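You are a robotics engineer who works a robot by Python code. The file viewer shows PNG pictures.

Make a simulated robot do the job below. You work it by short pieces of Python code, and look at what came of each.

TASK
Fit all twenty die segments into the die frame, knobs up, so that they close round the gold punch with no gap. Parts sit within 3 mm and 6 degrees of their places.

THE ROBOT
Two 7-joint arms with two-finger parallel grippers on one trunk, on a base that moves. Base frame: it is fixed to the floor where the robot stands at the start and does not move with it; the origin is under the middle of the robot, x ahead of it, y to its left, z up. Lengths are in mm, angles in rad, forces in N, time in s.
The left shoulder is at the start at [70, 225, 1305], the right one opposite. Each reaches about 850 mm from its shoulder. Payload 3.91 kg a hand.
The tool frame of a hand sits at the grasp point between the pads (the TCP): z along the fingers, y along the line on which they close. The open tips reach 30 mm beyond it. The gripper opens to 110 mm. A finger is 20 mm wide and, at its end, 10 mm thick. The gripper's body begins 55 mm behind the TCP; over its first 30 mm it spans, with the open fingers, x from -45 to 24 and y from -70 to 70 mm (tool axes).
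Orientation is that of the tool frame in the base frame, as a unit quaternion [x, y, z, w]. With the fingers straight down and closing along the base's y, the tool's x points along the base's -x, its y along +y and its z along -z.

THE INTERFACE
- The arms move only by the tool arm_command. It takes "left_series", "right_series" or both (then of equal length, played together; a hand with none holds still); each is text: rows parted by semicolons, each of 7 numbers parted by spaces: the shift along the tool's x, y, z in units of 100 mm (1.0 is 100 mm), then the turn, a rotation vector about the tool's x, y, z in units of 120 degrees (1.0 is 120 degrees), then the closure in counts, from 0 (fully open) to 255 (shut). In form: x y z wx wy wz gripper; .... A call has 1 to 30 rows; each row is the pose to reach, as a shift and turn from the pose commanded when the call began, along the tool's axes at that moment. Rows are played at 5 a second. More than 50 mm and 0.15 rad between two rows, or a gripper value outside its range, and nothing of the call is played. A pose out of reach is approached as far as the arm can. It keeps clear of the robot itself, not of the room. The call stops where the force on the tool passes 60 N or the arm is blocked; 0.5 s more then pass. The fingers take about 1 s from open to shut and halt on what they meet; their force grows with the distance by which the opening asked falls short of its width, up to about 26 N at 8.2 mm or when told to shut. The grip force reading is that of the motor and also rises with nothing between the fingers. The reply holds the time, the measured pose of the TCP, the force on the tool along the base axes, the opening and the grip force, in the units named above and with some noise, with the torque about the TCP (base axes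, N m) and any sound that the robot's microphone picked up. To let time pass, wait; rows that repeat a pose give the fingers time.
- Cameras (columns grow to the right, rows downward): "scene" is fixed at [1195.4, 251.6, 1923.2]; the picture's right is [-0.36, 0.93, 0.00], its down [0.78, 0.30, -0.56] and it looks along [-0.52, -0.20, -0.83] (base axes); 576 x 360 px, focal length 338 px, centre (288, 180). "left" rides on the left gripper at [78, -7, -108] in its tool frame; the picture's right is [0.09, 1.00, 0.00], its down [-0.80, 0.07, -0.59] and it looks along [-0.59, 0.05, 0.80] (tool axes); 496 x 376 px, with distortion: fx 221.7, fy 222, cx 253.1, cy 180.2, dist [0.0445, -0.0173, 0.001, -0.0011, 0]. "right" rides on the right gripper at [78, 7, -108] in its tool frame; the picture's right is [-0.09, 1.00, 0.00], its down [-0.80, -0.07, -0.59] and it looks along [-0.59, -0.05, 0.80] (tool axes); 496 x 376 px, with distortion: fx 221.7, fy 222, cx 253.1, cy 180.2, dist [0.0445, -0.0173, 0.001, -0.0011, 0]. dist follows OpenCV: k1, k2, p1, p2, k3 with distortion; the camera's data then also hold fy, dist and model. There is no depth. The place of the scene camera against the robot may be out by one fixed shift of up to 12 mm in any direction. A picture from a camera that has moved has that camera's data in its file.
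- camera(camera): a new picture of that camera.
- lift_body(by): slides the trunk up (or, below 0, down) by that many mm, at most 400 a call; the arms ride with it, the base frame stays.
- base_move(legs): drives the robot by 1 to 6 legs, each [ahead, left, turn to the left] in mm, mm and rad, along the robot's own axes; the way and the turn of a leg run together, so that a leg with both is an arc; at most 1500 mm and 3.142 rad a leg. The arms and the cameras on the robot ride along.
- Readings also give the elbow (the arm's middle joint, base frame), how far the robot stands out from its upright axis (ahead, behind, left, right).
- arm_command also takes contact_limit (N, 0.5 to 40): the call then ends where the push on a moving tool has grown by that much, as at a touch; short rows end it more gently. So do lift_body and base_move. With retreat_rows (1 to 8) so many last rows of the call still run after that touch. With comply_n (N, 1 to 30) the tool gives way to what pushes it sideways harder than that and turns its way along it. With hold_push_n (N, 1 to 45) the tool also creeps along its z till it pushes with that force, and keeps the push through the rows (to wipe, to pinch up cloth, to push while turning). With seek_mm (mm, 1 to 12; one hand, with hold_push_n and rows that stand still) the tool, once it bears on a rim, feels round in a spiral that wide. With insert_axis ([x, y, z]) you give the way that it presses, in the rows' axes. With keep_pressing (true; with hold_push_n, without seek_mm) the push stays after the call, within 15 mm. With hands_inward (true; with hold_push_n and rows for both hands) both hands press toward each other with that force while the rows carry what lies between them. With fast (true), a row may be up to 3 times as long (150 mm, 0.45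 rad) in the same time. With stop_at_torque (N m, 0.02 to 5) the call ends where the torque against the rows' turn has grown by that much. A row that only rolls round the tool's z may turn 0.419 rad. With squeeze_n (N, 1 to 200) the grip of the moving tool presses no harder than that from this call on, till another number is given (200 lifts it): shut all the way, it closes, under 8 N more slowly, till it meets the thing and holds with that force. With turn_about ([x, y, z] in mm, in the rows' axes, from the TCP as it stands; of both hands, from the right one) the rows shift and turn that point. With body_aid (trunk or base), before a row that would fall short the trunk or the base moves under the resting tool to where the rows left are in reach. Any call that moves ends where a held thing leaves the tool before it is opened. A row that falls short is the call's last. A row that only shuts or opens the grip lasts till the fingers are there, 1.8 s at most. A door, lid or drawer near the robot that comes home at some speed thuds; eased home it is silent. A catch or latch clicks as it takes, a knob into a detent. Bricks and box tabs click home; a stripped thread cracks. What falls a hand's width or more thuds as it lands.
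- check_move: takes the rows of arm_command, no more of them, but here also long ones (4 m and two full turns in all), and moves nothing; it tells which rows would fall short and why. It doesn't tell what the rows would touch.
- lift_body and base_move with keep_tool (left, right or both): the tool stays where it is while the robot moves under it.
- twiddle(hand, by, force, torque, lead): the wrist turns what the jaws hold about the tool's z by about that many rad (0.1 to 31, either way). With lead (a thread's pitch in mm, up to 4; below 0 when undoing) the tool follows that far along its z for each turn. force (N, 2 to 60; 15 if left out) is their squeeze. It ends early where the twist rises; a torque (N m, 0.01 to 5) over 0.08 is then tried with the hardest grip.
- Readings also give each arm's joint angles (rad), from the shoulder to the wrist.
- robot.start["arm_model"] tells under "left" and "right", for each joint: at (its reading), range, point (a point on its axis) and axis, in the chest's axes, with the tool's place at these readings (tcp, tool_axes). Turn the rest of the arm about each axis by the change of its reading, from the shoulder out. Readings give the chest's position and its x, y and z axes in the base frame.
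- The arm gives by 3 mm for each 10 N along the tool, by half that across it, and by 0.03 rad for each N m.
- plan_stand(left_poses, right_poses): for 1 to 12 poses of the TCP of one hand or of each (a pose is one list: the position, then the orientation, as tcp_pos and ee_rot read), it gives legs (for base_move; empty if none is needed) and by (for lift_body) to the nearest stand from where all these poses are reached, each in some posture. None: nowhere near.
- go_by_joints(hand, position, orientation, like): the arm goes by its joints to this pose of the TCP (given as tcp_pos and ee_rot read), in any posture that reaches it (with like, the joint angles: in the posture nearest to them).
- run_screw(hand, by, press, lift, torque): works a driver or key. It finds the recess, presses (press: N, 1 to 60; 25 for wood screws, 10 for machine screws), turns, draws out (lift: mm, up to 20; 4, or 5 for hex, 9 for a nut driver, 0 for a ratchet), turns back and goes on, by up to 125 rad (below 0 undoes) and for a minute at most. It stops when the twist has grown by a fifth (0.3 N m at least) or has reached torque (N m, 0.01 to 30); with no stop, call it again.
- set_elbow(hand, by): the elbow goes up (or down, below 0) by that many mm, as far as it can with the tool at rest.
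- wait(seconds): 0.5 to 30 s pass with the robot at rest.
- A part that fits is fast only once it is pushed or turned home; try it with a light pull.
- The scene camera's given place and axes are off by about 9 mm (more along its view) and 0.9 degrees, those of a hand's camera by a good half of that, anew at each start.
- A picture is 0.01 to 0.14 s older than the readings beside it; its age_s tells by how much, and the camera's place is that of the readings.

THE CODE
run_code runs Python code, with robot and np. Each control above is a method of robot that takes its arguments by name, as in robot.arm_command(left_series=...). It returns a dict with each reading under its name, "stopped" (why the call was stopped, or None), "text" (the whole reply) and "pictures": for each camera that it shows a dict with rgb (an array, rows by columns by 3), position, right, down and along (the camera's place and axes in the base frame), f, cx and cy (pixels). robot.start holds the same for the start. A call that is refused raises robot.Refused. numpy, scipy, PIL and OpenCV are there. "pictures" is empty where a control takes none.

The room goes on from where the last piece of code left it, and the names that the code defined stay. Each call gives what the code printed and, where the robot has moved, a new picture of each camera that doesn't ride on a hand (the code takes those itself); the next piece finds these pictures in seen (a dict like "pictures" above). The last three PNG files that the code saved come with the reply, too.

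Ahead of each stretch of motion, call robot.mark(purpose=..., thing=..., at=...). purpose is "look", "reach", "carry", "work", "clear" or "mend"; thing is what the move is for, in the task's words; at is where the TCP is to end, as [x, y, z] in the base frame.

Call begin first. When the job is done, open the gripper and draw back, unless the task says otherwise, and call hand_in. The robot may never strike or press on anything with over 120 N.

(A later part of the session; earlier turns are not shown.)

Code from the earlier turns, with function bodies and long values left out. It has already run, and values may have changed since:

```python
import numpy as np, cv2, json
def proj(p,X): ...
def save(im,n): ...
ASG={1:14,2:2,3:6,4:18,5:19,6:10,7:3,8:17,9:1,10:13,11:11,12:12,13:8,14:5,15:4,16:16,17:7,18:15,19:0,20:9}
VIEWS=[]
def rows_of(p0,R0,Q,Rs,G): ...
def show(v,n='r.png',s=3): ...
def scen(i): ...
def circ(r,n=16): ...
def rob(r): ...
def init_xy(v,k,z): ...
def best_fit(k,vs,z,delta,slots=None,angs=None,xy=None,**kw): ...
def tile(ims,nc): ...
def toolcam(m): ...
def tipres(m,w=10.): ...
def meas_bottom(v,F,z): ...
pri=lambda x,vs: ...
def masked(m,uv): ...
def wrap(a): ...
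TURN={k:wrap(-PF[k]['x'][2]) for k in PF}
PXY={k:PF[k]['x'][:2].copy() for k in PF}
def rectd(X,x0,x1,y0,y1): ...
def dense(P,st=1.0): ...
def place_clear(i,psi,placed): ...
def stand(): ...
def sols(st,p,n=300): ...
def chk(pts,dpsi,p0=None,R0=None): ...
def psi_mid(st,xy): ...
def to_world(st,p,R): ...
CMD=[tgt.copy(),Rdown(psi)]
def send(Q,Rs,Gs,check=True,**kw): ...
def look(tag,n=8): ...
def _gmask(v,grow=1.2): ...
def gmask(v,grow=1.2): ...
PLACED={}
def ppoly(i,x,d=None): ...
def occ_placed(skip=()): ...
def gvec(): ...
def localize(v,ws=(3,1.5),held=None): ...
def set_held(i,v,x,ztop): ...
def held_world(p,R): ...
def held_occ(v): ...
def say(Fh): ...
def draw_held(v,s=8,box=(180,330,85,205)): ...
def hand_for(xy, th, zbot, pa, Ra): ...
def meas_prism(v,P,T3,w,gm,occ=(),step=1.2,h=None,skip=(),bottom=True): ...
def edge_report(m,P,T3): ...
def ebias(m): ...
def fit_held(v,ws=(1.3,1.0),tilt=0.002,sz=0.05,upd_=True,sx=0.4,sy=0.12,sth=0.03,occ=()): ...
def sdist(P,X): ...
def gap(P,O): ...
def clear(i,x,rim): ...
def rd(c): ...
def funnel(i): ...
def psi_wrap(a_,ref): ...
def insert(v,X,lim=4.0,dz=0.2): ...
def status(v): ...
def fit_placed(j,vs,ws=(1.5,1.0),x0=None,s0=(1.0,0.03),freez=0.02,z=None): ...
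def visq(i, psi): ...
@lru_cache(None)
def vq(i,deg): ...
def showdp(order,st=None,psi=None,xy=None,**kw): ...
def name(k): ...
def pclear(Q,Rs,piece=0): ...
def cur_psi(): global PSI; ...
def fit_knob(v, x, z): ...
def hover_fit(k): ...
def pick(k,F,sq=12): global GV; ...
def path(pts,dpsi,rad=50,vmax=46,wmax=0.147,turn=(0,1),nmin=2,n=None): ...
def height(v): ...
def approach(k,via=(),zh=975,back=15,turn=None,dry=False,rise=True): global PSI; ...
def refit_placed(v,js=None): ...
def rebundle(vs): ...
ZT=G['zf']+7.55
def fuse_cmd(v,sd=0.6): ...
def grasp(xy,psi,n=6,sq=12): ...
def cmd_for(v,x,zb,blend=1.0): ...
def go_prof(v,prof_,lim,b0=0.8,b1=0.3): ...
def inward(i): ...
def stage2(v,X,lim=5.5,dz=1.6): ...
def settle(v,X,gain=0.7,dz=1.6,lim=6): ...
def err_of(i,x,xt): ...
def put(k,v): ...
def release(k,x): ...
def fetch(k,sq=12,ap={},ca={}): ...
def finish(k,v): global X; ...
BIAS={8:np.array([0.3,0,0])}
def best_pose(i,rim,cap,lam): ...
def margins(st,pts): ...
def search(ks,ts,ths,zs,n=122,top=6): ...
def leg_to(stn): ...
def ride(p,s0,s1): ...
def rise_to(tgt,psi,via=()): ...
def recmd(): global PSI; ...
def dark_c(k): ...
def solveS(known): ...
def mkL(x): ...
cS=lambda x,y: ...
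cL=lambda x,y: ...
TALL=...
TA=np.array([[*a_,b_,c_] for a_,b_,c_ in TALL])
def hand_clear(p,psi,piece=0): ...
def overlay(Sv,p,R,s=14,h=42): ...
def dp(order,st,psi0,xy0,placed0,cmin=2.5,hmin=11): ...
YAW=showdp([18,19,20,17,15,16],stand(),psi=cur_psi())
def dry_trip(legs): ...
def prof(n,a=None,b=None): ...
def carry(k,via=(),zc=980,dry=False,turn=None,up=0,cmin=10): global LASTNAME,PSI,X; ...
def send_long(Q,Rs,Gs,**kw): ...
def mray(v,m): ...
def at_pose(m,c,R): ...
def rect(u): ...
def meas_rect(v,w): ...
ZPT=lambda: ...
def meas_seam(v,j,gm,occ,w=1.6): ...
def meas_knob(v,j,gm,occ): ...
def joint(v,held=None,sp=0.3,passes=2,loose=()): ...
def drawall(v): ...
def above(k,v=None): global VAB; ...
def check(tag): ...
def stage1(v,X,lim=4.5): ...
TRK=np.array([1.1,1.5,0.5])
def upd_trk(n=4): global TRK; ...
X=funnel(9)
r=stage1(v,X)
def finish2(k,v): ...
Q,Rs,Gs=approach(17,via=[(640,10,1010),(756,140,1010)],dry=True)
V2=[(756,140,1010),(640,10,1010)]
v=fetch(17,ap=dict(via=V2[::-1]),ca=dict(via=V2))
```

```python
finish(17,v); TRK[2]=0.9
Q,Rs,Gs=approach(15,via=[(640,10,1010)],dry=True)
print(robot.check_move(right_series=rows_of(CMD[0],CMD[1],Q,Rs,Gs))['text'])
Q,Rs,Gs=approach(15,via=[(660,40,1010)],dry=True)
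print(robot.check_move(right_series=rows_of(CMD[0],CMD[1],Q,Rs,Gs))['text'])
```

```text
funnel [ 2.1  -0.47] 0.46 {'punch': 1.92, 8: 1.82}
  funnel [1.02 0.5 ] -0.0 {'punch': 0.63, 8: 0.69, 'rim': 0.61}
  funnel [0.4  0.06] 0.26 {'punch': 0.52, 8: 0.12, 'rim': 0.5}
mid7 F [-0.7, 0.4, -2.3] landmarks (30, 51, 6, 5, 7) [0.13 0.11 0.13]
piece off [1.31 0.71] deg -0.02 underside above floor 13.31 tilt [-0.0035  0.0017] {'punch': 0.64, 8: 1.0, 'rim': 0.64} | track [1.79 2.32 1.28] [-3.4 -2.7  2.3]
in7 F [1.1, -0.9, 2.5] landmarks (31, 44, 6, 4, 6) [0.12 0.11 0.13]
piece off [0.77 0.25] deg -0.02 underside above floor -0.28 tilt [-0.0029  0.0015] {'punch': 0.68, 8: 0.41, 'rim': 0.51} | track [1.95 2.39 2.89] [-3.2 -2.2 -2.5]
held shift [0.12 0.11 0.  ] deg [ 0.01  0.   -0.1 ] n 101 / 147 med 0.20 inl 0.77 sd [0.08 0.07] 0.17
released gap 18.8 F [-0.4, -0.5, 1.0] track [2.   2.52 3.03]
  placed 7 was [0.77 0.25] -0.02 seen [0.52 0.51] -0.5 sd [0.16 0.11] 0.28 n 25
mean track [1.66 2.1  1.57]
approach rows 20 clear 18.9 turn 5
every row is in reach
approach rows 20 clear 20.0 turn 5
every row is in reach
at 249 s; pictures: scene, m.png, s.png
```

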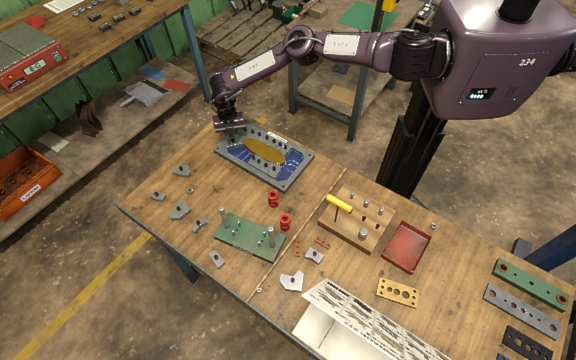

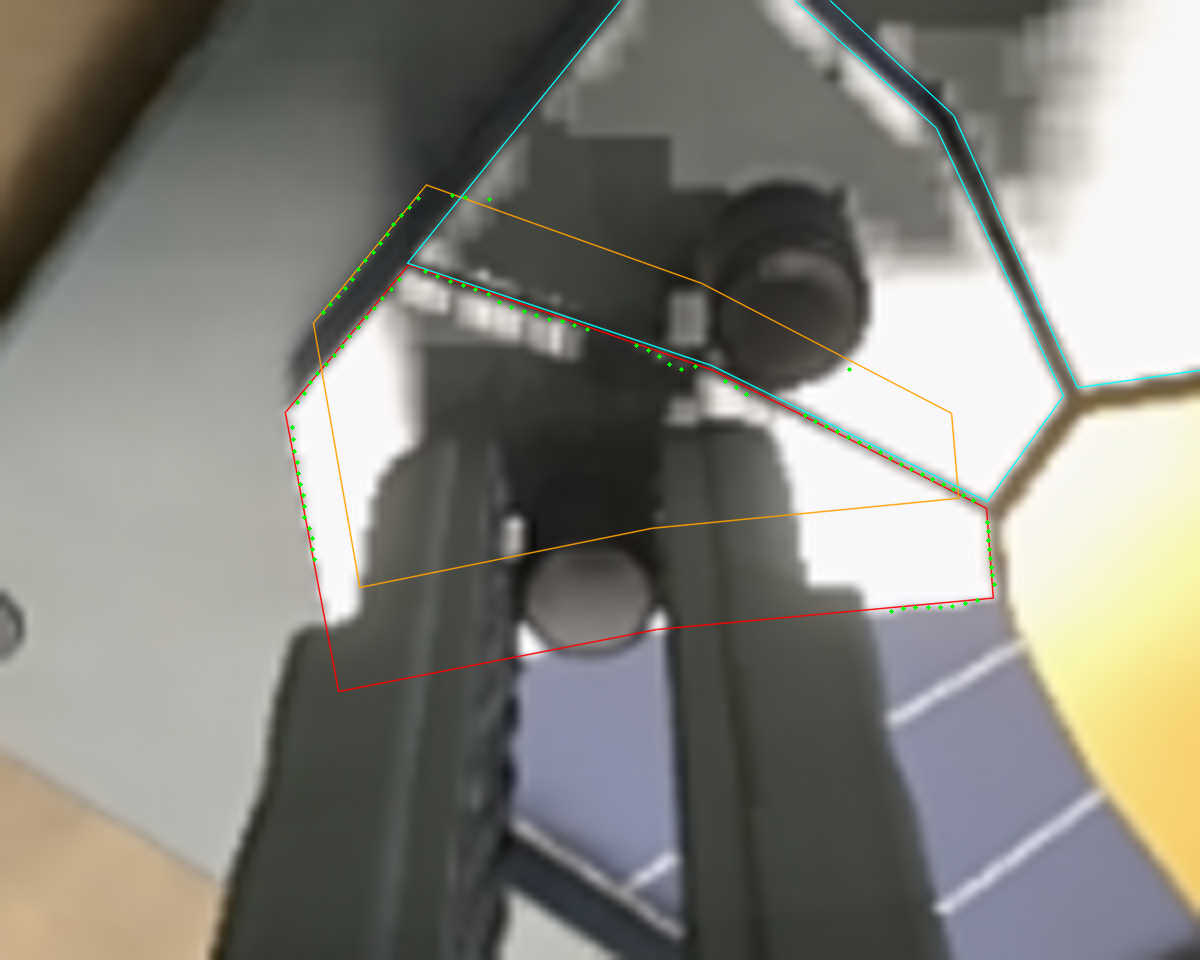

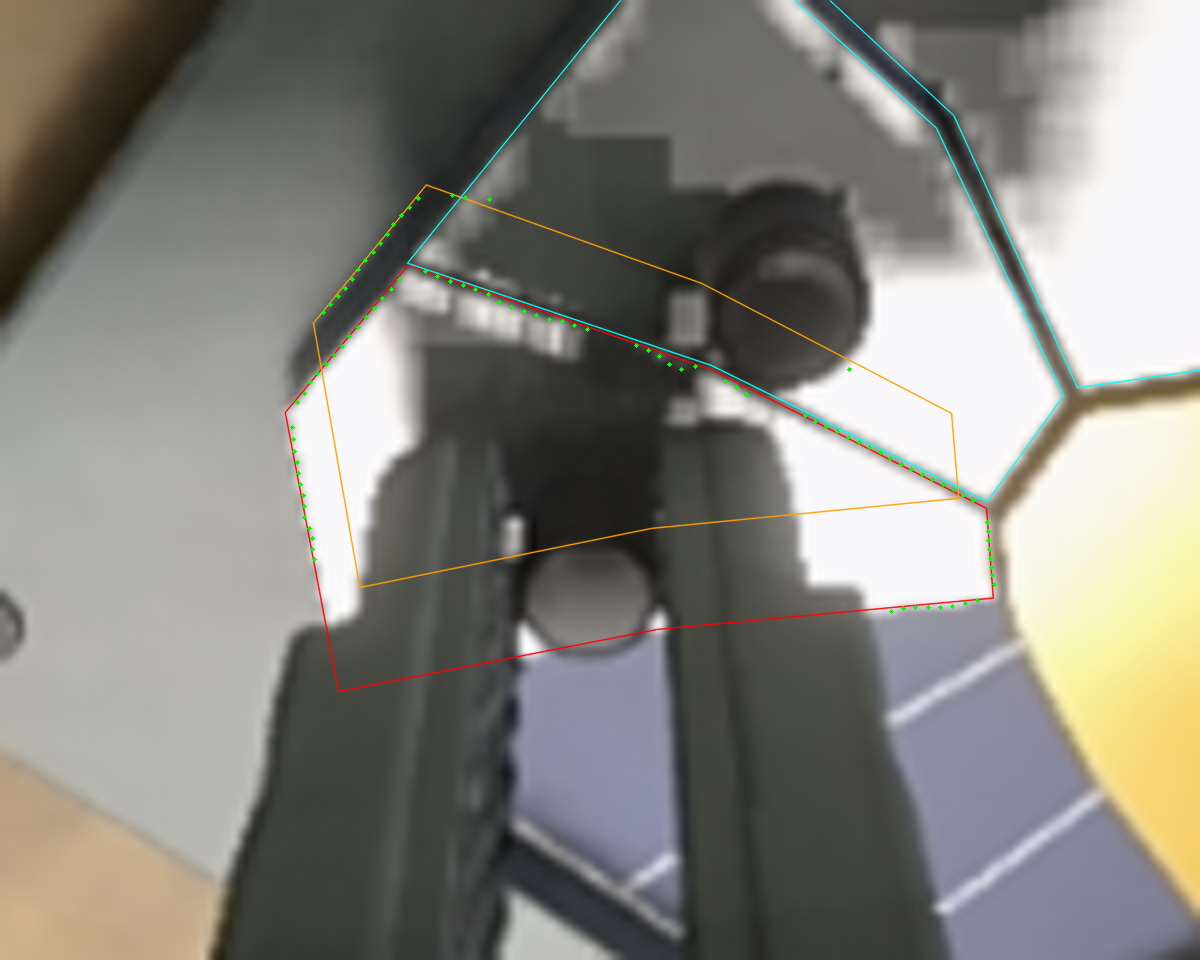

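```python
print({j:(np.round(PLACED[j][:2]-scen(j),2).tolist(),round(np.degrees(PLACED[j][2]),1)) for j in sorted(PLACED)}); print(BIAS)
V1=[(660,40,1010)]
v=fetch(15,ap=dict(via=V1),ca=dict(via=[(745,130,1010),(640,10,1010)]))
```

```text
{0: ([-0.02, 0.71], np.float64(-0.1)), 1: ([-0.01, -0.2], np.float64(-0.3)), 2: ([-0.38, -0.29], np.float64(0.2)), 3: ([-0.06, -0.59], np.float64(0.2)), 7: ([0.52, 0.51], np.float64(-0.5)), 8: ([0.77, -0.15], np.float64(0.5)), 9: ([-0.13, 0.28], np.float64(-0.1)), 10: ([0.14, 0.16], np.float64(0.0)), 11: ([-0.28, 0.12], np.float64(0.6)), 12: ([-0.07, -0.02], np.float64(0.2)), 13: ([-0.42, -0.05], np.float64(0.0)), 14: ([-0.27, 0.56], np.float64(0.9)), 15: ([-0.29, 0.44], np.float64(0.2))}
{8: array([0.3, 0. , 0. ])}
approach rows 20 clear 20.0 turn 5
t 253.8 stopped None tcp [789.8 180.1 977.2] psi 36.6 lean [0. 0.] F [-0.8, -0.7, -0.1] gap 24.7 gf 0.1 q [ 1.5   1.38 -1.92  1.63 -1.15 -0.04  1.58] chest z 1372.9
hover fit 15 [779.2 168.1] moved [ 1.5 -1.6] turn 85.5 inset 0.41 inl 0.95 (flipped 0.35) n 84 knob [-0.19 -0.03] 19 loc None
t 256.6 stopped None tcp [779.1 168.1 915.5] psi 36.5 lean [-0.0044  0.0006] F [-0.7, 0.4, 1.1] gap 12.5 gf 12.2 q [ 1.36  1.32 -1.99  1.54 -0.94 -0.03  1.55] chest z 1376.6
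held shift [0.06 0.03 0.  ] deg [-0.    0.01  0.63] n 128 / 150 med 0.20 inl 0.83 sd [0.08 0.1 ] 0.16
e0t n9 f-0.43 -0.04(0.09) s42 | e1t n7 f-0.56 -0.12(0.04) s89 | e2b n10 f0.18 -0.03(0.08) s29 | e2t n30 f0.18 -0.22(0.14) s72 | e3b n20 f0.26 -0.10(0.06) s19 | e3t n20 f0.26 -0.18(0.19) s57 | e4b n23 f0.29 -0.43(0.25) s16 | e4t n7 f0.29 -0.45(0.46) s39 | e5t n2 f-0.57 +0.68(0.14) s44
in hand [-0.19  0.18 38.14] before [-0.25 -0.06 38.14] loc None track [1.53 1.99 2.  ]
  funnel [ 0.7  -2.24] 0.19 {'punch': 1.82, 3: 1.8}
  funnel [-0.12 -0.83] -0.0 {'punch': 0.59, 3: 0.77, 'rim': 0.61}
  funnel [-0.03 -0.29] 0.09 {'punch': 0.45, 3: 0.29, 'rim': 0.63}
carry rows 18 turn 85 clear 18.4 knobs 9.8 fingers 3.0
t 261.3 stopped None tcp [ 490.2 -191.1  954.8] psi 121.8 lean [ 0.0045 -0.0002] F [-1.1, -0.6, -3.4] gap 12.5 gf 12.5 q [ 1.32  2.2  -2.2   1.35 -0.77  0.3  -0.92] chest z 1378.1
landmarks (88, 37, 8, 6, 9) sd [0.09 0.09 0.12] d [0.23 0.48 0.22]
  placed 3 [-0.06 -0.59] 0.19 -> [ 0.15 -0.62] 0.21 [0.22 0.26]
held shift [-0.1  -0.09 -0.01] deg [-0.03 -0.   -0.32] n 148 / 149 med 0.14 inl 0.90 sd [0.07 0.07] 0.13
e0t n9 f-0.43 -0.10(0.24) s29 | e1t n7 f-0.56 +0.19(0.05) s30 | e2b n30 f0.18 -0.16(0.12) s36 | e2t n30 f0.18 -0.10(0.11) s78 | e3b n19 f0.26 +0.02(0.15) s23 | e3t n20 f0.26 -0.16(0.16) s61 | e4b n23 f0.29 -0.21(0.09) s23 | e4t n8 f0.29 -0.47(0.14) s168 | e5t n2 f-0.58 +0.38(0.44) s36
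piece off [-0.65 -1.35] deg 0.21 underside above floor 27.71 tilt [-0.0043 -0.0022] {'punch': 0.24, 3: 1.35, 'rim': 0.91} | track [0.15 2.85 1.02] [ 0.1 -4.   6. ]
at 261 s; pictures: scene, h.png, g.png, m.png
```

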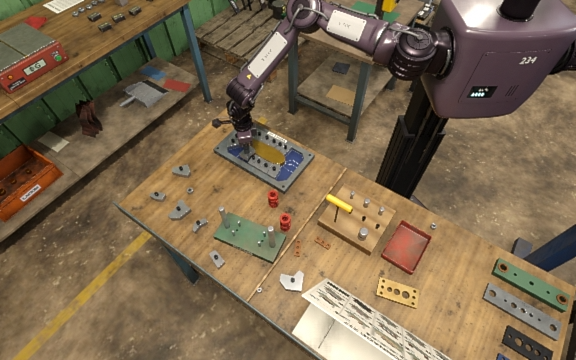

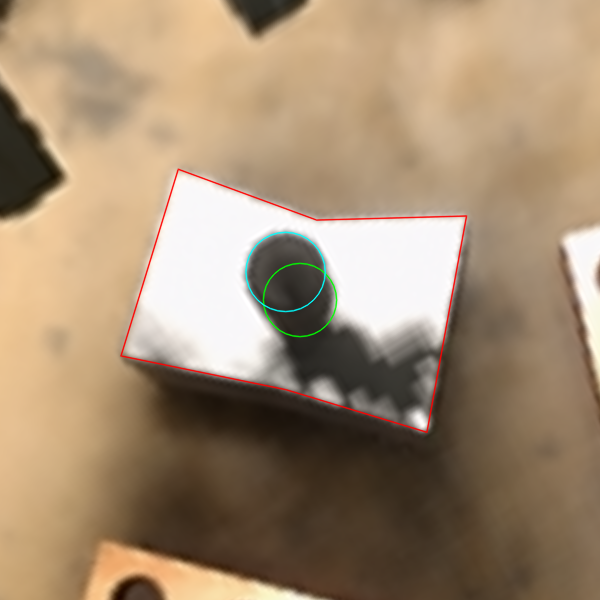

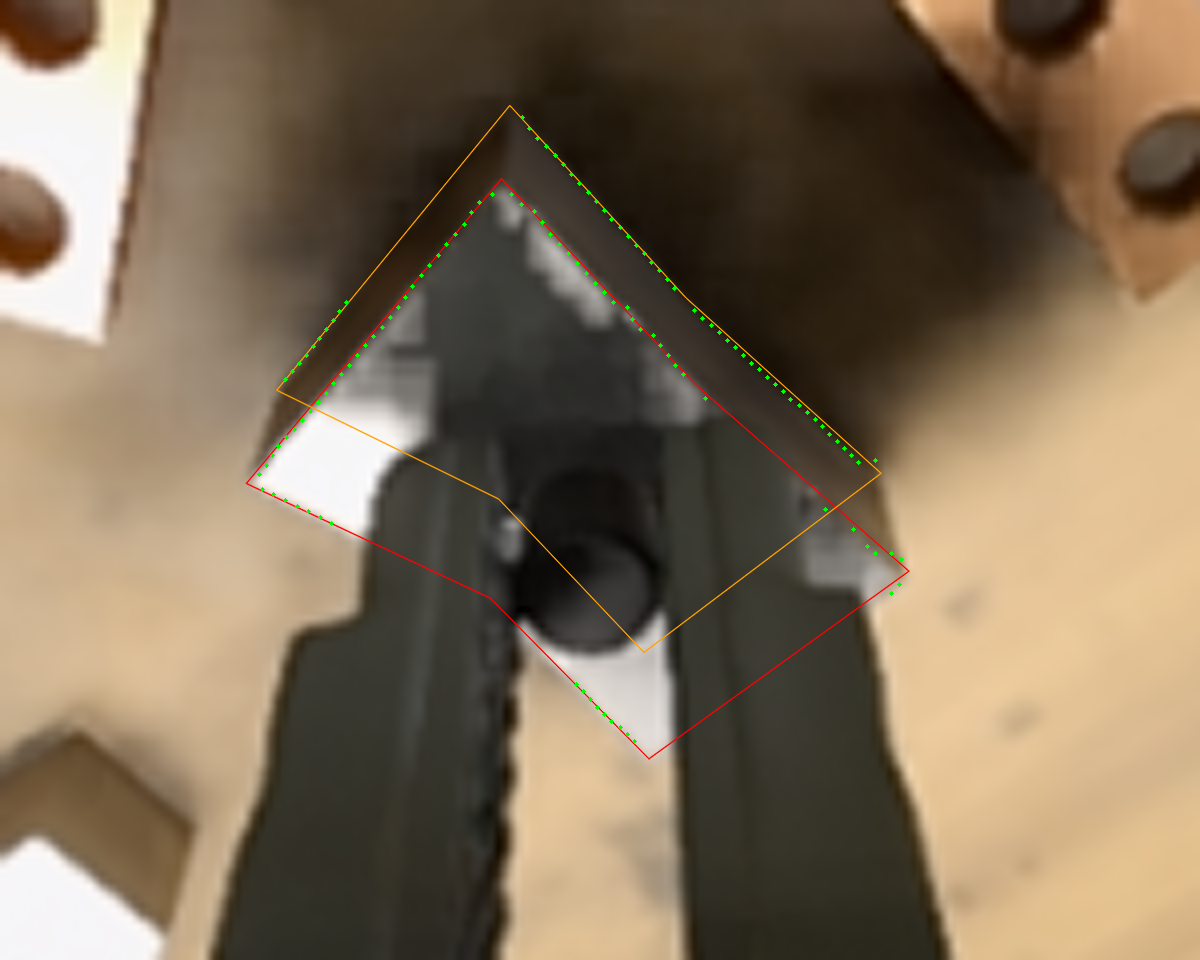

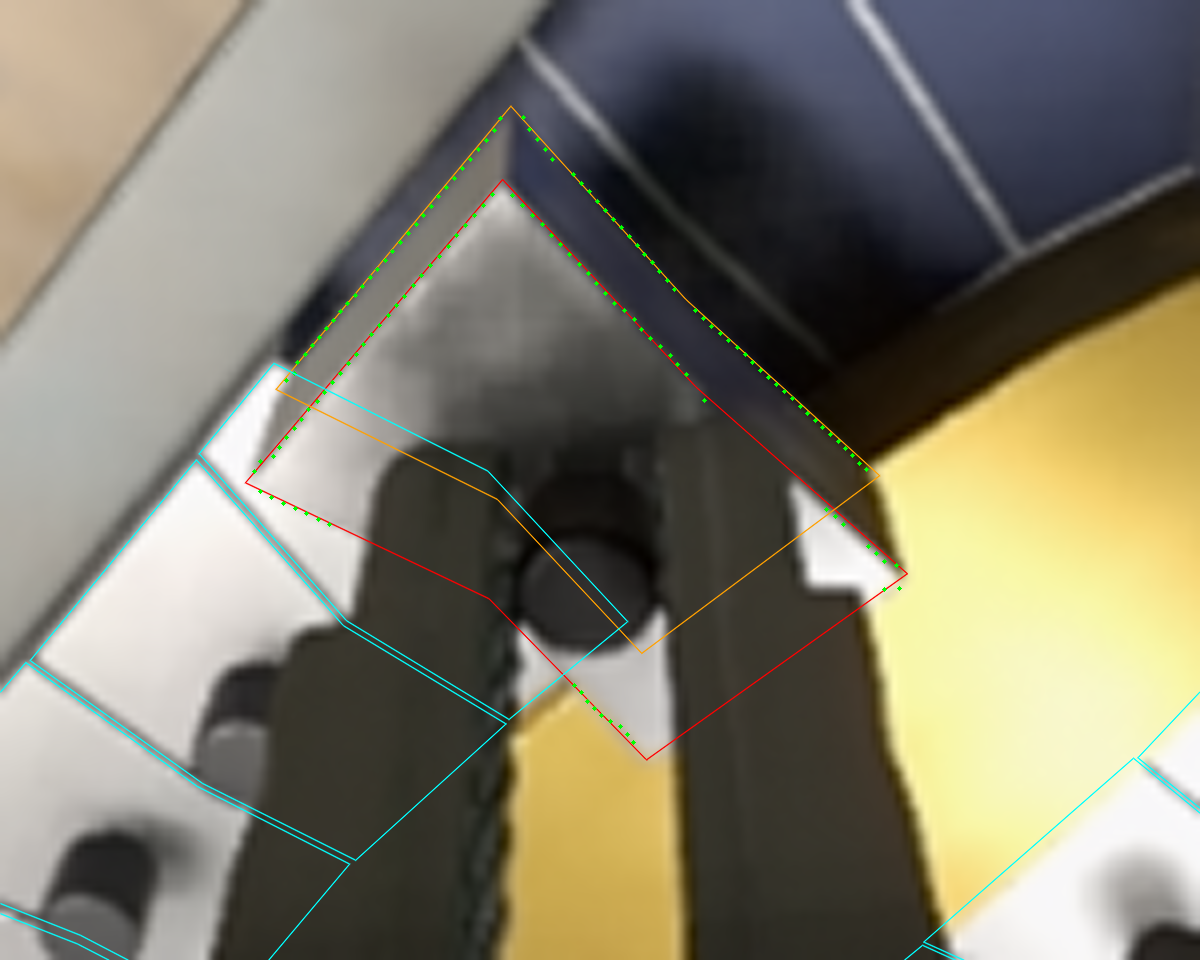

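```python
finish(15,v); TRK[2]=0.9
print(PXY[16],np.degrees(TURN[16]))
for ps in range(-30,360,10):
    print(ps,[round(min(hand_clear(np.r_[PXY[16],z],np.radians(ps)) for z in zz),1) for zz in ((912,),(935,),(960,),(975,))],end=' | ')
print(); print([t for t in TALL if np.hypot(t[0]-884,t[1]-132)<200][:60] if not isinstance(TALL,dict) else TALL)
```

```text
funnel [ 0.72 -2.19] 0.21 {'punch': 1.81, 3: 1.8}
  funnel [-0.09 -0.78] 0.0 {'punch': 0.6, 3: 0.76, 'rim': 0.59}
  funnel [ 0.01 -0.31] -0.0 {'punch': 0.52, 3: 0.29, 'rim': 0.61}
mid4 F [0.7, 0.8, -2.5] landmarks (67, 23, 8, 4, 9) [0.09 0.09 0.13]
piece off [-0.03 -0.4 ] deg 0.03 underside above floor 13.69 tilt [-0.0027 -0.0026] {'punch': 0.51, 3: 0.38, 'rim': 0.62} | track [1.49 2.61 1.12] [ 0.5 -2.4  6.4]
in4 F [1.0, -1.6, -0.8] landmarks (58, 14, 6, 2, 8) [0.08 0.08 0.15]
piece off [-0.36 -1.13] deg 0.02 underside above floor -0.66 tilt [-0.0037 -0.0006] {'punch': 0.48, 3: 1.12, 'rim': 0.75} | track [1.19 1.57 1.92] [-1.5 -3.4  6.8]
set4 F [1.1, -1.7, -0.7] landmarks (58, 14, 6, 2, 8) [0.08 0.08 0.16]
piece off [-0.28 -0.89] deg 0.03 underside above floor -0.62 tilt [-0.0042 -0.0008] {'punch': 0.46, 3: 0.87, 'rim': 0.73} | track [1.   1.23 1.97] [-1.3 -3.9  7.2]
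held shift [-0.04  0.06  0.  ] deg [-0.01  0.1   0.16] n 132 / 149 med 0.25 inl 0.82 sd [0.07 0.07] 0.13
released gap 18.8 F [0.5, 0.5, 0.1] track [1.32 2.36 1.57]
  placed 4 was [-0.28 -0.89] 0.03 seen [-0.07 -0.89] 0.36 sd [0.12 0.11] 0.16 n 52
mean track [1.26 2.16 1.7 ]
[883.54172005 132.35875923] 151.10665164693003
-30 [np.float64(0.0), np.float64(1.5), np.float64(4.9), np.float64(5.0)] | -20 [np.float64(0.0), np.float64(0.8), np.float64(1.9), np.float64(3.1)] | -10 [np.float64(0.0), np.float64(0.0), np.float64(0.0), np.float64(0.0)] | 0 [np.float64(0.0), np.float64(0.0), np.float64(0.0), np.float64(0.7)] | 10 [np.float64(0.0), np.float64(0.0), np.float64(0.1), np.float64(0.7)] | 20 [np.float64(0.0), np.float64(0.0), np.float64(7.2), np.float64(10.0)] | 30 [np.float64(0.0), np.float64(3.7), np.float64(11.3), np.float64(18.1)] | 40 [np.float64(2.5), np.float64(9.5), np.float64(17.9), np.float64(24.0)] | 50 [np.float64(11.1), np.float64(14.9), np.float64(23.2), np.float64(27.7)] | 60 [np.float64(11.8), np.float64(12.5), np.float64(26.5), np.float64(28.9)] | 70 [np.float64(8.4), np.float64(9.3), np.float64(26.9), np.float64(27.8)] | 80 [np.float64(18.1), np.float64(18.1), np.float64(18.1), np.float64(18.1)] | 90 [np.float64(6.6), np.float64(6.6), np.float64(6.6), np.float64(6.6)] | 100 [np.float64(0.0), np.float64(0.0), np.float64(0.0), np.float64(0.0)] | 110 [np.float64(0.0), np.float64(0.0), np.float64(0.0), np.float64(0.0)] | 120 [np.float64(0.0), np.float64(0.0), np.float64(0.0), np.float64(0.7)] | 130 [np.float64(0.0), np.float64(0.0), np.float64(0.0), np.float64(0.7)] | 140 [np.float64(0.0), np.float64(0.0), np.float64(3.7), np.float64(3.7)] | 150 [np.float64(0.0), np.float64(1.5), np.float64(4.9), np.float64(5.0)] | 160 [np.float64(0.0), np.float64(0.8), np.float64(1.9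), np.float64(3.1)] | 170 [np.float64(0.0), np.float64(0.0), np.float64(0.0), np.float64(0.8)] | 180 [np.float64(0.0), np.float64(0.0), np.float64(7.2), np.float64(10.7)] | 190 [np.float64(0.0), np.float64(3.7), np.float64(10.9), np.float64(10.9)] | 200 [np.float64(0.0), np.float64(0.0), np.float64(0.0), np.float64(0.0)] | 210 [np.float64(0.0), np.float64(0.0), np.float64(0.0), np.float64(0.0)] | 220 [np.float64(0.0), np.float64(0.0), np.float64(0.0), np.float64(0.0)] | 230 [np.float64(0.0), np.float64(0.0), np.float64(0.0), np.float64(0.0)] | 240 [np.float64(0.0), np.float64(0.0), np.float64(0.0), np.float64(0.0)] | 250 [np.float64(0.0), np.float64(0.0), np.float64(0.0), np.float64(0.0)] | 260 [np.float64(0.0), np.float64(0.0), np.float64(0.0), np.float64(0.0)] | 270 [np.float64(0.0), np.float64(0.0), np.float64(5.7), np.float64(11.5)] | 280 [np.float64(0.0), np.float64(2.2), np.float64(7.2), np.float64(7.2)] | 290 [np.float64(0.7), np.float64(1.0), np.float64(1.0), np.float64(4.8)] | 300 [np.float64(0.0), np.float64(0.0), np.float64(0.4), np.float64(5.1)] | 310 [np.float64(0.0), np.float64(0.0), np.float64(0.4), np.float64(0.8)] | 320 [np.float64(0.0), np.float64(0.0), np.float64(3.7), np.float64(3.7)] | 330 [np.float64(0.0), np.float64(1.5), np.float64(4.9), np.float64(5.0)] | 340 [np.float64(0.0), np.float64(0.8), np.float64(1.9), np.float64(3.1)] | 350 [np.float64(0.0), np.float64(0.0), np.float64(0.0), np.float64(0.0)] | 
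Traceback (most recent call last):
  File "code85", line 5, in <module>
    print(); print([t for t in TALL if np.hypot(t[0]-884,t[1]-132)<200][:60] if not isinstance(TALL,dict) else TALL)
                                                ~~~~^~~~
TypeError: unsupported operand type(s) for -: 'tuple' and 'int'
at 266 s; pictures: scene, m.png, s.png
```

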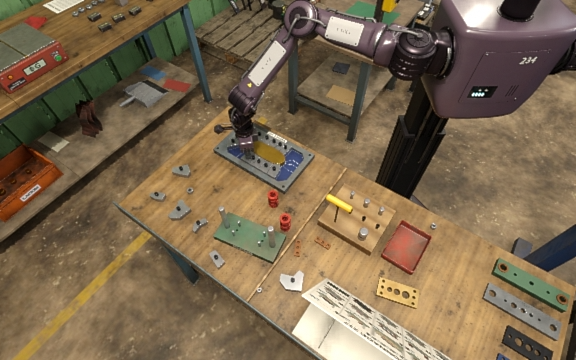

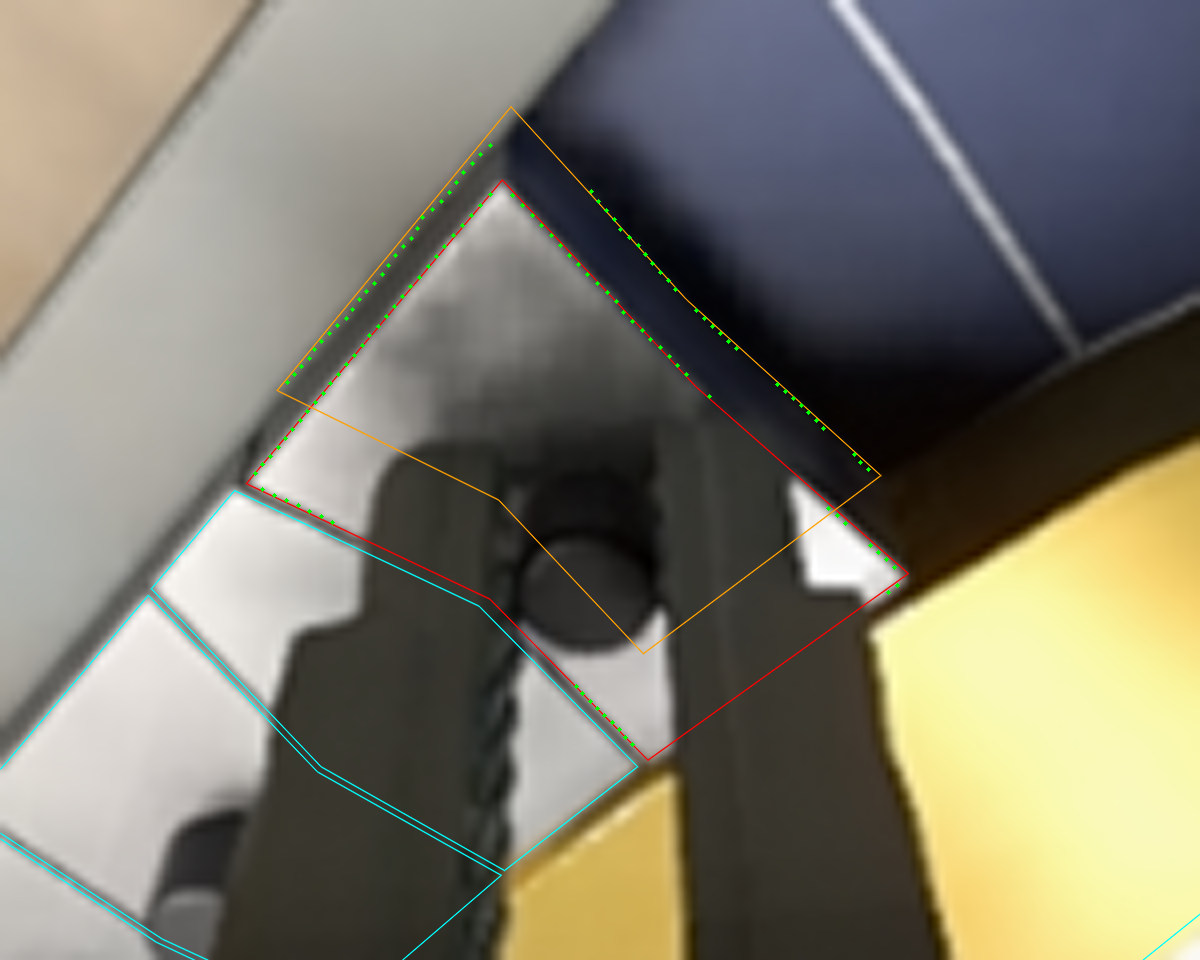

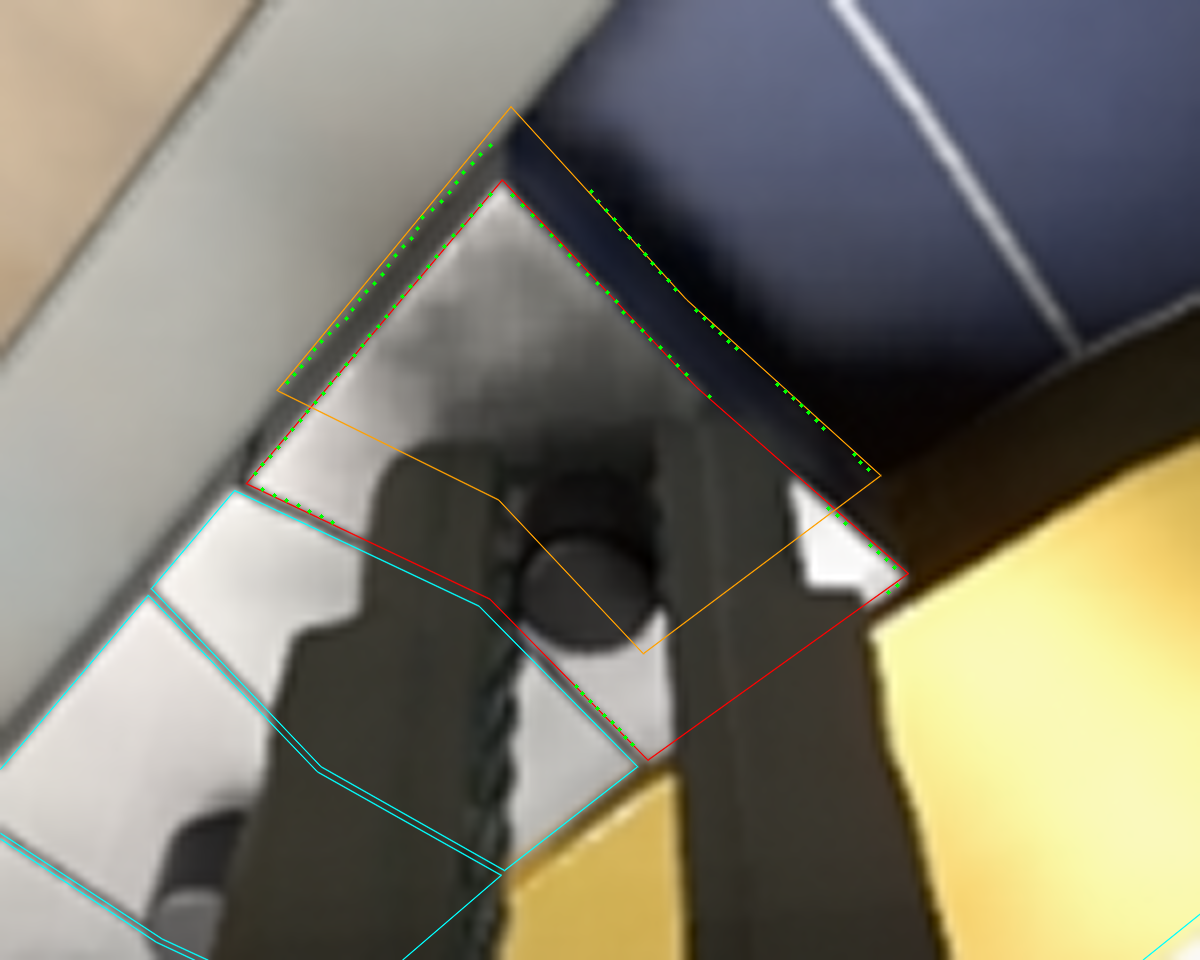

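```python
for t in TALL:
    if np.hypot(t[0][0]-884,t[0][1]-132)<170: print(np.round(t[0]),t[1:],end='; ')
print()
for ps in range(46,90,2):
    print(ps,[float(round(hand_clear(np.r_[PXY[16],z],np.radians(ps)),1)) for z in (912,935,960,975,1000)],end=' | ')
print()
for a in range(180,250,10): print(a,round(place_clear(16,np.radians(a),PLACED),1),end=' | ')
print([ (w['tag'],n) for n,w in enumerate(VIEWS) if w['tag'] in('hov15','hov17','grip15','grip17')])
w=[w for w in VIEWS if w['tag']=='hov15'][-1]; print(w.keys())
```

```text
[796  33] (10, 1006); [833. 226.] (3, np.float64(878.6605050815049)); [836. 238.] (3, np.float64(878.6605050815049)); [839. 249.] (3, np.float64(878.6605050815049)); [842. 261.] (3, np.float64(878.6605050815049)); [845. 273.] (3, np.float64(878.6605050815049)); [848. 284.] (3, np.float64(878.6605050815049)); [846. 223.] (3, np.float64(900.1804589135423)); [849. 234.] (3, np.float64(900.1804589135423)); [852. 246.] (3, np.float64(900.1804589135423)); [855. 257.] (3, np.float64(900.1804589135423)); [858. 269.] (3, np.float64(900.1804589135423)); [861. 281.] (3, np.float64(900.1804589135423)); [859. 219.] (3, np.float64(921.7004127455797)); [862. 231.] (3, np.float64(921.7004127455797)); [865. 242.] (3, np.float64(921.7004127455797)); [868. 254.] (3, np.float64(921.7004127455797)); [871. 266.] (3, np.float64(921.7004127455797)); [874. 277.] (3, np.float64(921.7004127455797)); [872. 216.] (3, np.float64(943.2203665776171)); [875. 227.] (3, np.float64(943.2203665776171)); [878. 239.] (3, np.float64(943.2203665776171)); [881. 251.] (3, np.float64(943.2203665776171)); [884. 262.] (3, np.float64(943.2203665776171)); [887. 274.] (3, np.float64(943.2203665776171)); [885. 212.] (3, np.float64(964.7403204096546)); [888. 224.] (3, np.float64(964.7403204096546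)); [891. 235.] (3, np.float64(964.7403204096546)); [893. 247.] (3, np.float64(964.7403204096546)); [896. 259.] (3, np.float64(964.7403204096546)); [899. 270.] (3, np.float64(964.7403204096546)); [907. 299.] (3, np.float64(964.7403204096546)); [898. 209.] (3, np.float64(986.2602742416921)); [900. 220.] (3, np.float64(986.2602742416921)); [903. 232.] (3, np.float64(986.2602742416921)); [906. 244.] (3, np.float64(986.2602742416921)); [909. 255.] (3, np.float64(986.2602742416921)); [912. 267.] (3, np.float64(986.2602742416921)); [920. 296.] (3, np.float64(986.2602742416921)); [910. 205.] (3, np.float64(1007.7802280737294)); [913. 217.] (3, np.float64(1007.7802280737294)); [916. 229.] (3, np.float64(1007.7802280737294)); [919. 240.] (3, np.float64(1007.7802280737294)); [922. 252.] (3, np.float64(1007.7802280737294)); [925. 263.] (3, np.float64(1007.7802280737294)); [932. 293.] (3, np.float64(1007.7802280737294)); [923. 202.] (3, np.float64(1029.3001819057667)); [926. 213.] (3, np.float64(1029.3001819057667)); [929. 225.] (3, np.float64(1029.3001819057667)); [932. 237.] (3, np.float64(1029.3001819057667)); [935. 248.] (3, np.float64(1029.3001819057667)); [938. 260.] (3, np.float64(1029.3001819057667)); [945. 289.] (3, np.float64(1029.3001819057667)); [936. 198.] (3, np.float64(1050.8201357378043)); [939. 210.] (3, np.float64(1050.8201357378043)); [942. 222.] (3, np.float64(1050.8201357378043)); [945. 233.] (3, np.float64(1050.8201357378043)); [948. 245.] (3, np.float64(1050.8201357378043)); [951. 256.] (3, np.float64(1050.8201357378043)); [949. 195.] (3, np.float64(1072.3400895698417)); [952. 206.] (3, np.float64(1072.3400895698417)); [955. 218.] (3, np.float64(1072.3400895698417)); [958. 230.] (3, np.float64(1072.3400895698417)); [961. 241.] (3, np.float64(1072.3400895698417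)); [964. 253.] (3, np.float64(1072.3400895698417)); [962. 191.] (3, np.float64(1093.8600434018792)); [965. 203.] (3, np.float64(1093.8600434018792)); [968. 215.] (3, np.float64(1093.8600434018792)); [971. 226.] (3, np.float64(1093.8600434018792)); [973. 238.] (3, np.float64(1093.8600434018792)); [976. 250.] (3, np.float64(1093.8600434018792)); [975. 188.] (3, np.float64(1115.3799972339166)); [978. 200.] (3, np.float64(1115.3799972339166)); [980. 211.] (3, np.float64(1115.3799972339166)); [983. 223.] (3, np.float64(1115.3799972339166)); [986. 234.] (3, np.float64(1115.3799972339166)); [989. 246.] (3, np.float64(1115.3799972339166)); 
46 [7.5, 14.1, 21.3, 26.5, 33.2] | 48 [9.3, 15.0, 22.3, 27.1, 33.4] | 50 [11.1, 14.9, 23.2, 27.7, 33.5] | 52 [12.8, 14.7, 24.0, 28.1, 33.5] | 54 [13.8, 14.4, 24.8, 28.5, 33.5] | 56 [13.3, 13.9, 25.5, 28.7, 33.3] | 58 [12.7, 13.3, 26.0, 28.9, 33.0] | 60 [11.8, 12.5, 26.5, 28.9, 32.6] | 62 [10.8, 11.5, 26.9, 28.9, 32.1] | 64 [9.7, 10.5, 27.2, 28.8, 31.6] | 66 [8.4, 9.3, 27.4, 28.5, 30.9] | 68 [7.9, 8.9, 27.6, 28.2, 30.1] | 70 [8.4, 9.3, 26.9, 27.8, 29.2] | 72 [9.9, 10.7, 25.9, 26.6, 27.3] | 74 [12.1, 12.7, 24.9, 25.1, 25.3] | 76 [14.8, 15.4, 22.9, 22.9, 22.9] | 78 [18.0, 18.4, 20.4, 20.4, 20.4] | 80 [18.1, 18.1, 18.1, 18.1, 18.1] | 82 [16.2, 16.2, 16.2, 16.2, 16.2] | 84 [13.9, 13.9, 13.9, 13.9, 13.9] | 86 [11.3, 11.3, 11.3, 11.3, 11.3] | 88 [8.7, 8.7, 8.7, 8.7, 8.7] | 
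180 15.1 | 190 14.7 | 200 15.8 | 210 18.2 | 220 19.7 | 230 18.6 | 240 17.8 | [('hov17', 85), ('grip17', 86), ('hov15', 91), ('grip15', 92)]
dict_keys(['position', 'right', 'down', 'along', 'f', 'cx', 'cy', 'fy', 'dist', 'model', 'age_s', 'rgb', 'sd', 'allpos', 'cam', 'tag', 'tcp', 'gap', 'q', 'base', 'id', 'cmd', 'R_raw', 'pos_raw', 'hm', 'd'])
at 266 s; pictures: none, as the robot has not moved
```

```python
print([n for n in ('proj','project','pix','to_px') if n in globals()])
ims=[]
for n in (85,86,91,92):
    w=VIEWS[n]; im=cv2.resize(w['rgb'],None,fx=1.6,fy=1.6,interpolation=cv2.INTER_CUBIC)
    P=np.c_[TA[:,:2],TA[:,3]]; P=np.vstack([P,[*PXY[16],ZT+16]]); front=(P-w['position'])@np.array(w['along'])>30
    uv=proj(w,P[front])
    for u in uv:
        if abs(u[0])<2000 and abs(u[1])<2000: cv2.circle(im,(int((u[0]+.5)*1.6),int((u[1]+.5)*1.6)),2,(255,0,255),-1)
    ims.append(im)
save(np.vstack([np.hstack(ims[:2]),np.hstack(ims[2:])]),'o.png')
```

```text
['proj']
at 266 s; pictures: o.png
```

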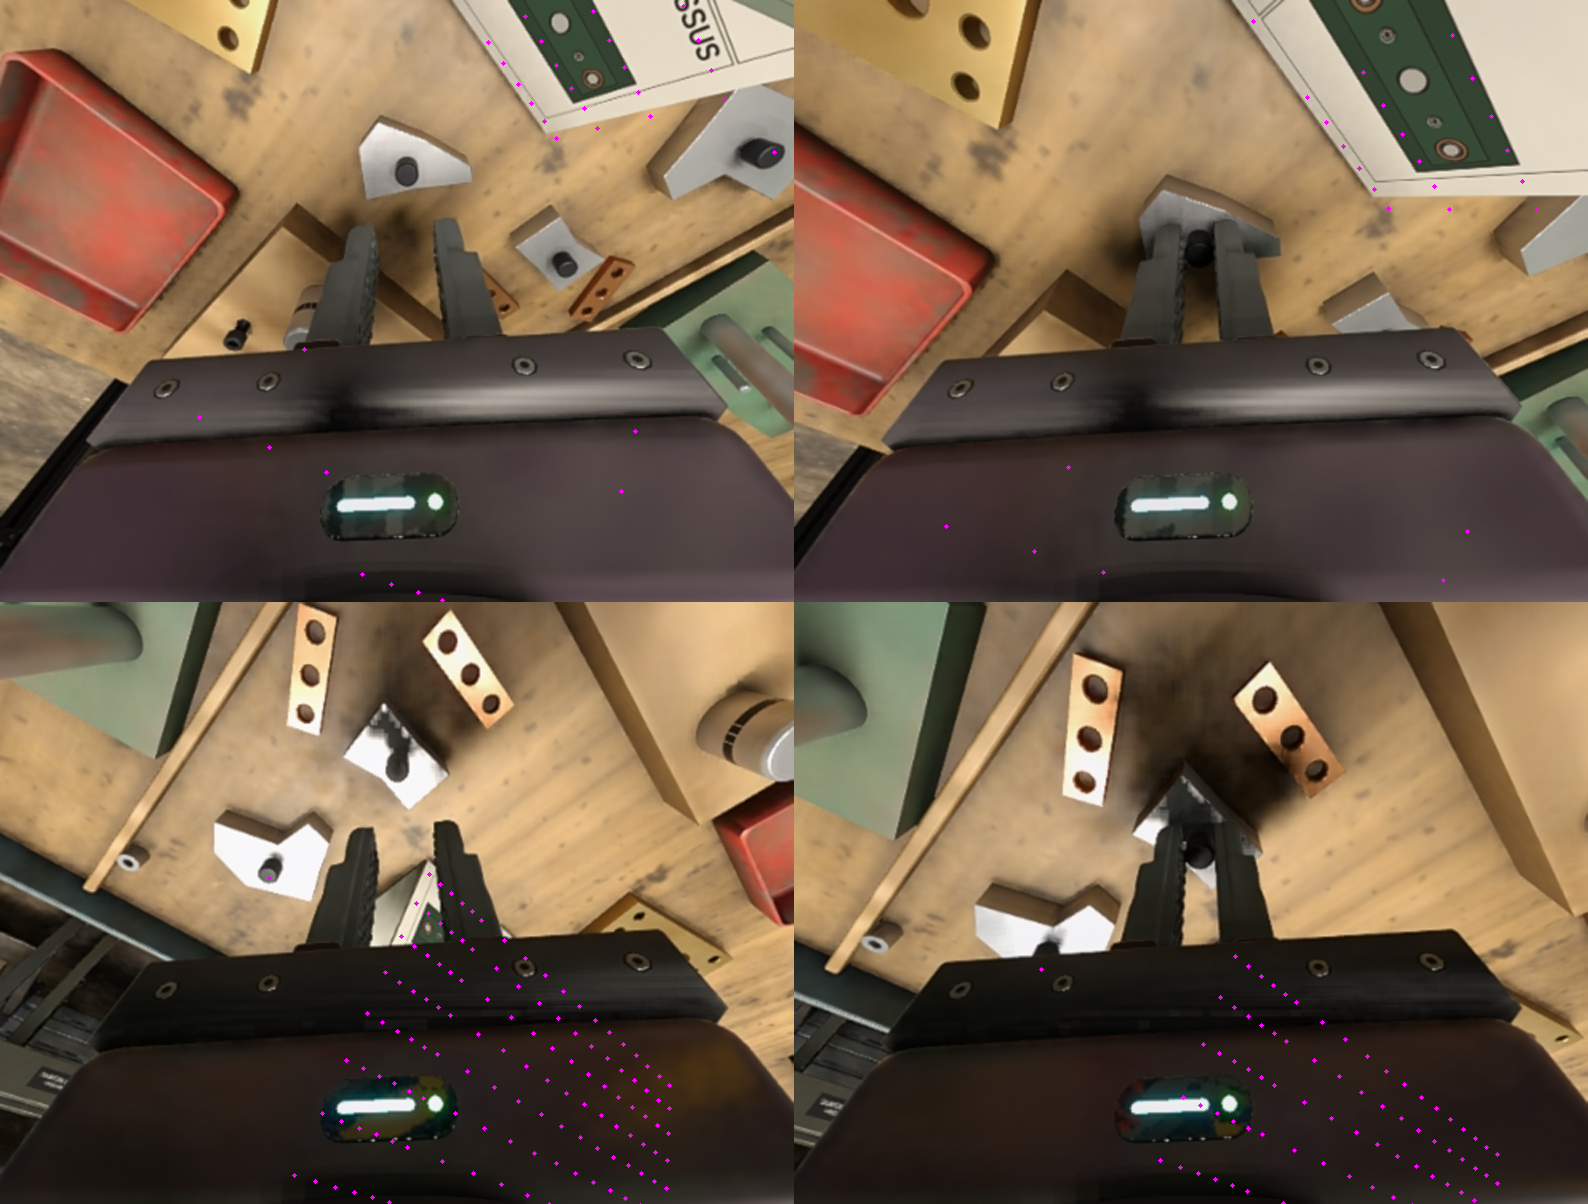

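```python
print(showdp([16])); st=stand(); print(np.degrees(psi_mid(st,PXY[16])[0]),np.degrees(psi_mid(st,scen(16))[0]))
for a in (200,205,210,225,230,235): print(a,np.round(vq(16,a),2),end=' | ')
print()
for p1 in (54,78):
    YAW[16]=(np.radians(p1),np.radians(p1+151))
    for via in ([(700,0,1040)],[(700,30,1030),(800,110,1020)],[(680,20,1010),(790,115,1010)],[(720,-20,1050),(840,80,1050)]):
        Q,Rs,Gs=approach(16,via=via,dry=True,back=10); print(p1,via,robot.check_move(right_series=rows_of(CMD[0],CMD[1],Q,Rs,Gs))['text'][:150])
```

```text
cost 50
16 16 [ 54. 205.] [13.46, 16.89, 0.11, 0.11, 0.44, 0.34]
{16: (np.float64(0.9406163736853341), np.float64(3.5779249665883754))}
112.67921991325478 95.92088439058621
200 [0.11 0.11] | 205 [0.11 0.11] | 210 [0.12 0.11] | 225 [0.1 0.1] | 230 [0.11 0.15] | 235 [0.11 0.15] | 
approach rows 19 clear 0.0 turn -67
54 [(700, 0, 1040)] every row is in reach
approach rows 19 clear 18.2 turn -67
54 [(700, 30, 1030), (800, 110, 1020)] every row is in reach
approach rows 19 clear 18.5 turn -67
54 [(680, 20, 1010), (790, 115, 1010)] every row is in reach
approach rows 20 clear 8.9 turn -67
54 [(720, -20, 1050), (840, 80, 1050)] every row is in reach
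approach rows 19 clear 2.0 turn -43
78 [(700, 0, 1040)] every row is in reach
approach rows 19 clear 10.5 turn -43
78 [(700, 30, 1030), (800, 110, 1020)] every row is in reach
approach rows 19 clear 10.5 turn -43
78 [(680, 20, 1010), (790, 115, 1010)] every row is in reach
approach rows 20 clear 8.9 turn -43
78 [(720, -20, 1050), (840, 80, 1050)] every row is in reach
at 266 s; pictures: scene
```

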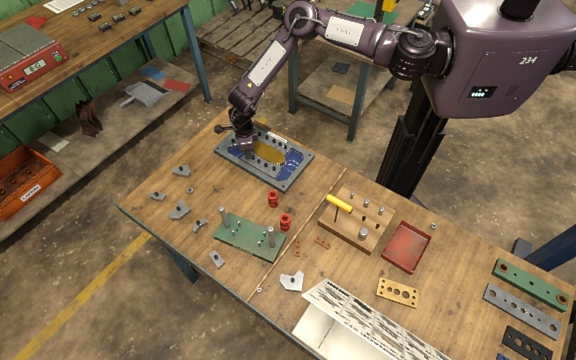

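```python
YAW[16]=(np.radians(54),np.radians(205))
approach(16,via=[(680,20,1010),(790,115,1010)],back=10); v,F=hover_fit(16); show(v)
print([round(hand_clear(np.r_[F['x'][:2],z],cur_psi()),1) for z in (960,935,912)])
```

```text
approach rows 19 clear 18.5 turn -67
t 270.7 stopped None tcp [889.1 141.9 976.9] psi 54.0 lean [0.0045 0.    ] F [-0.5, -1.2, -0.6] gap 24.8 gf 0.0 q [ 1.37  1.12 -1.79  1.05 -1.18  0.12  0.99] chest z 1380.6
hover fit 16 [881.9 131.5] moved [-1.7 -0.9] turn 152.2 inset 0.20 inl 0.84 (flipped 0.10) n 108 knob [-0.26 -0.22] 19 loc None
[np.float64(26.4), np.float64(12.8), np.float64(12.1)]
at 271 s; pictures: scene, h.png, r.png
```

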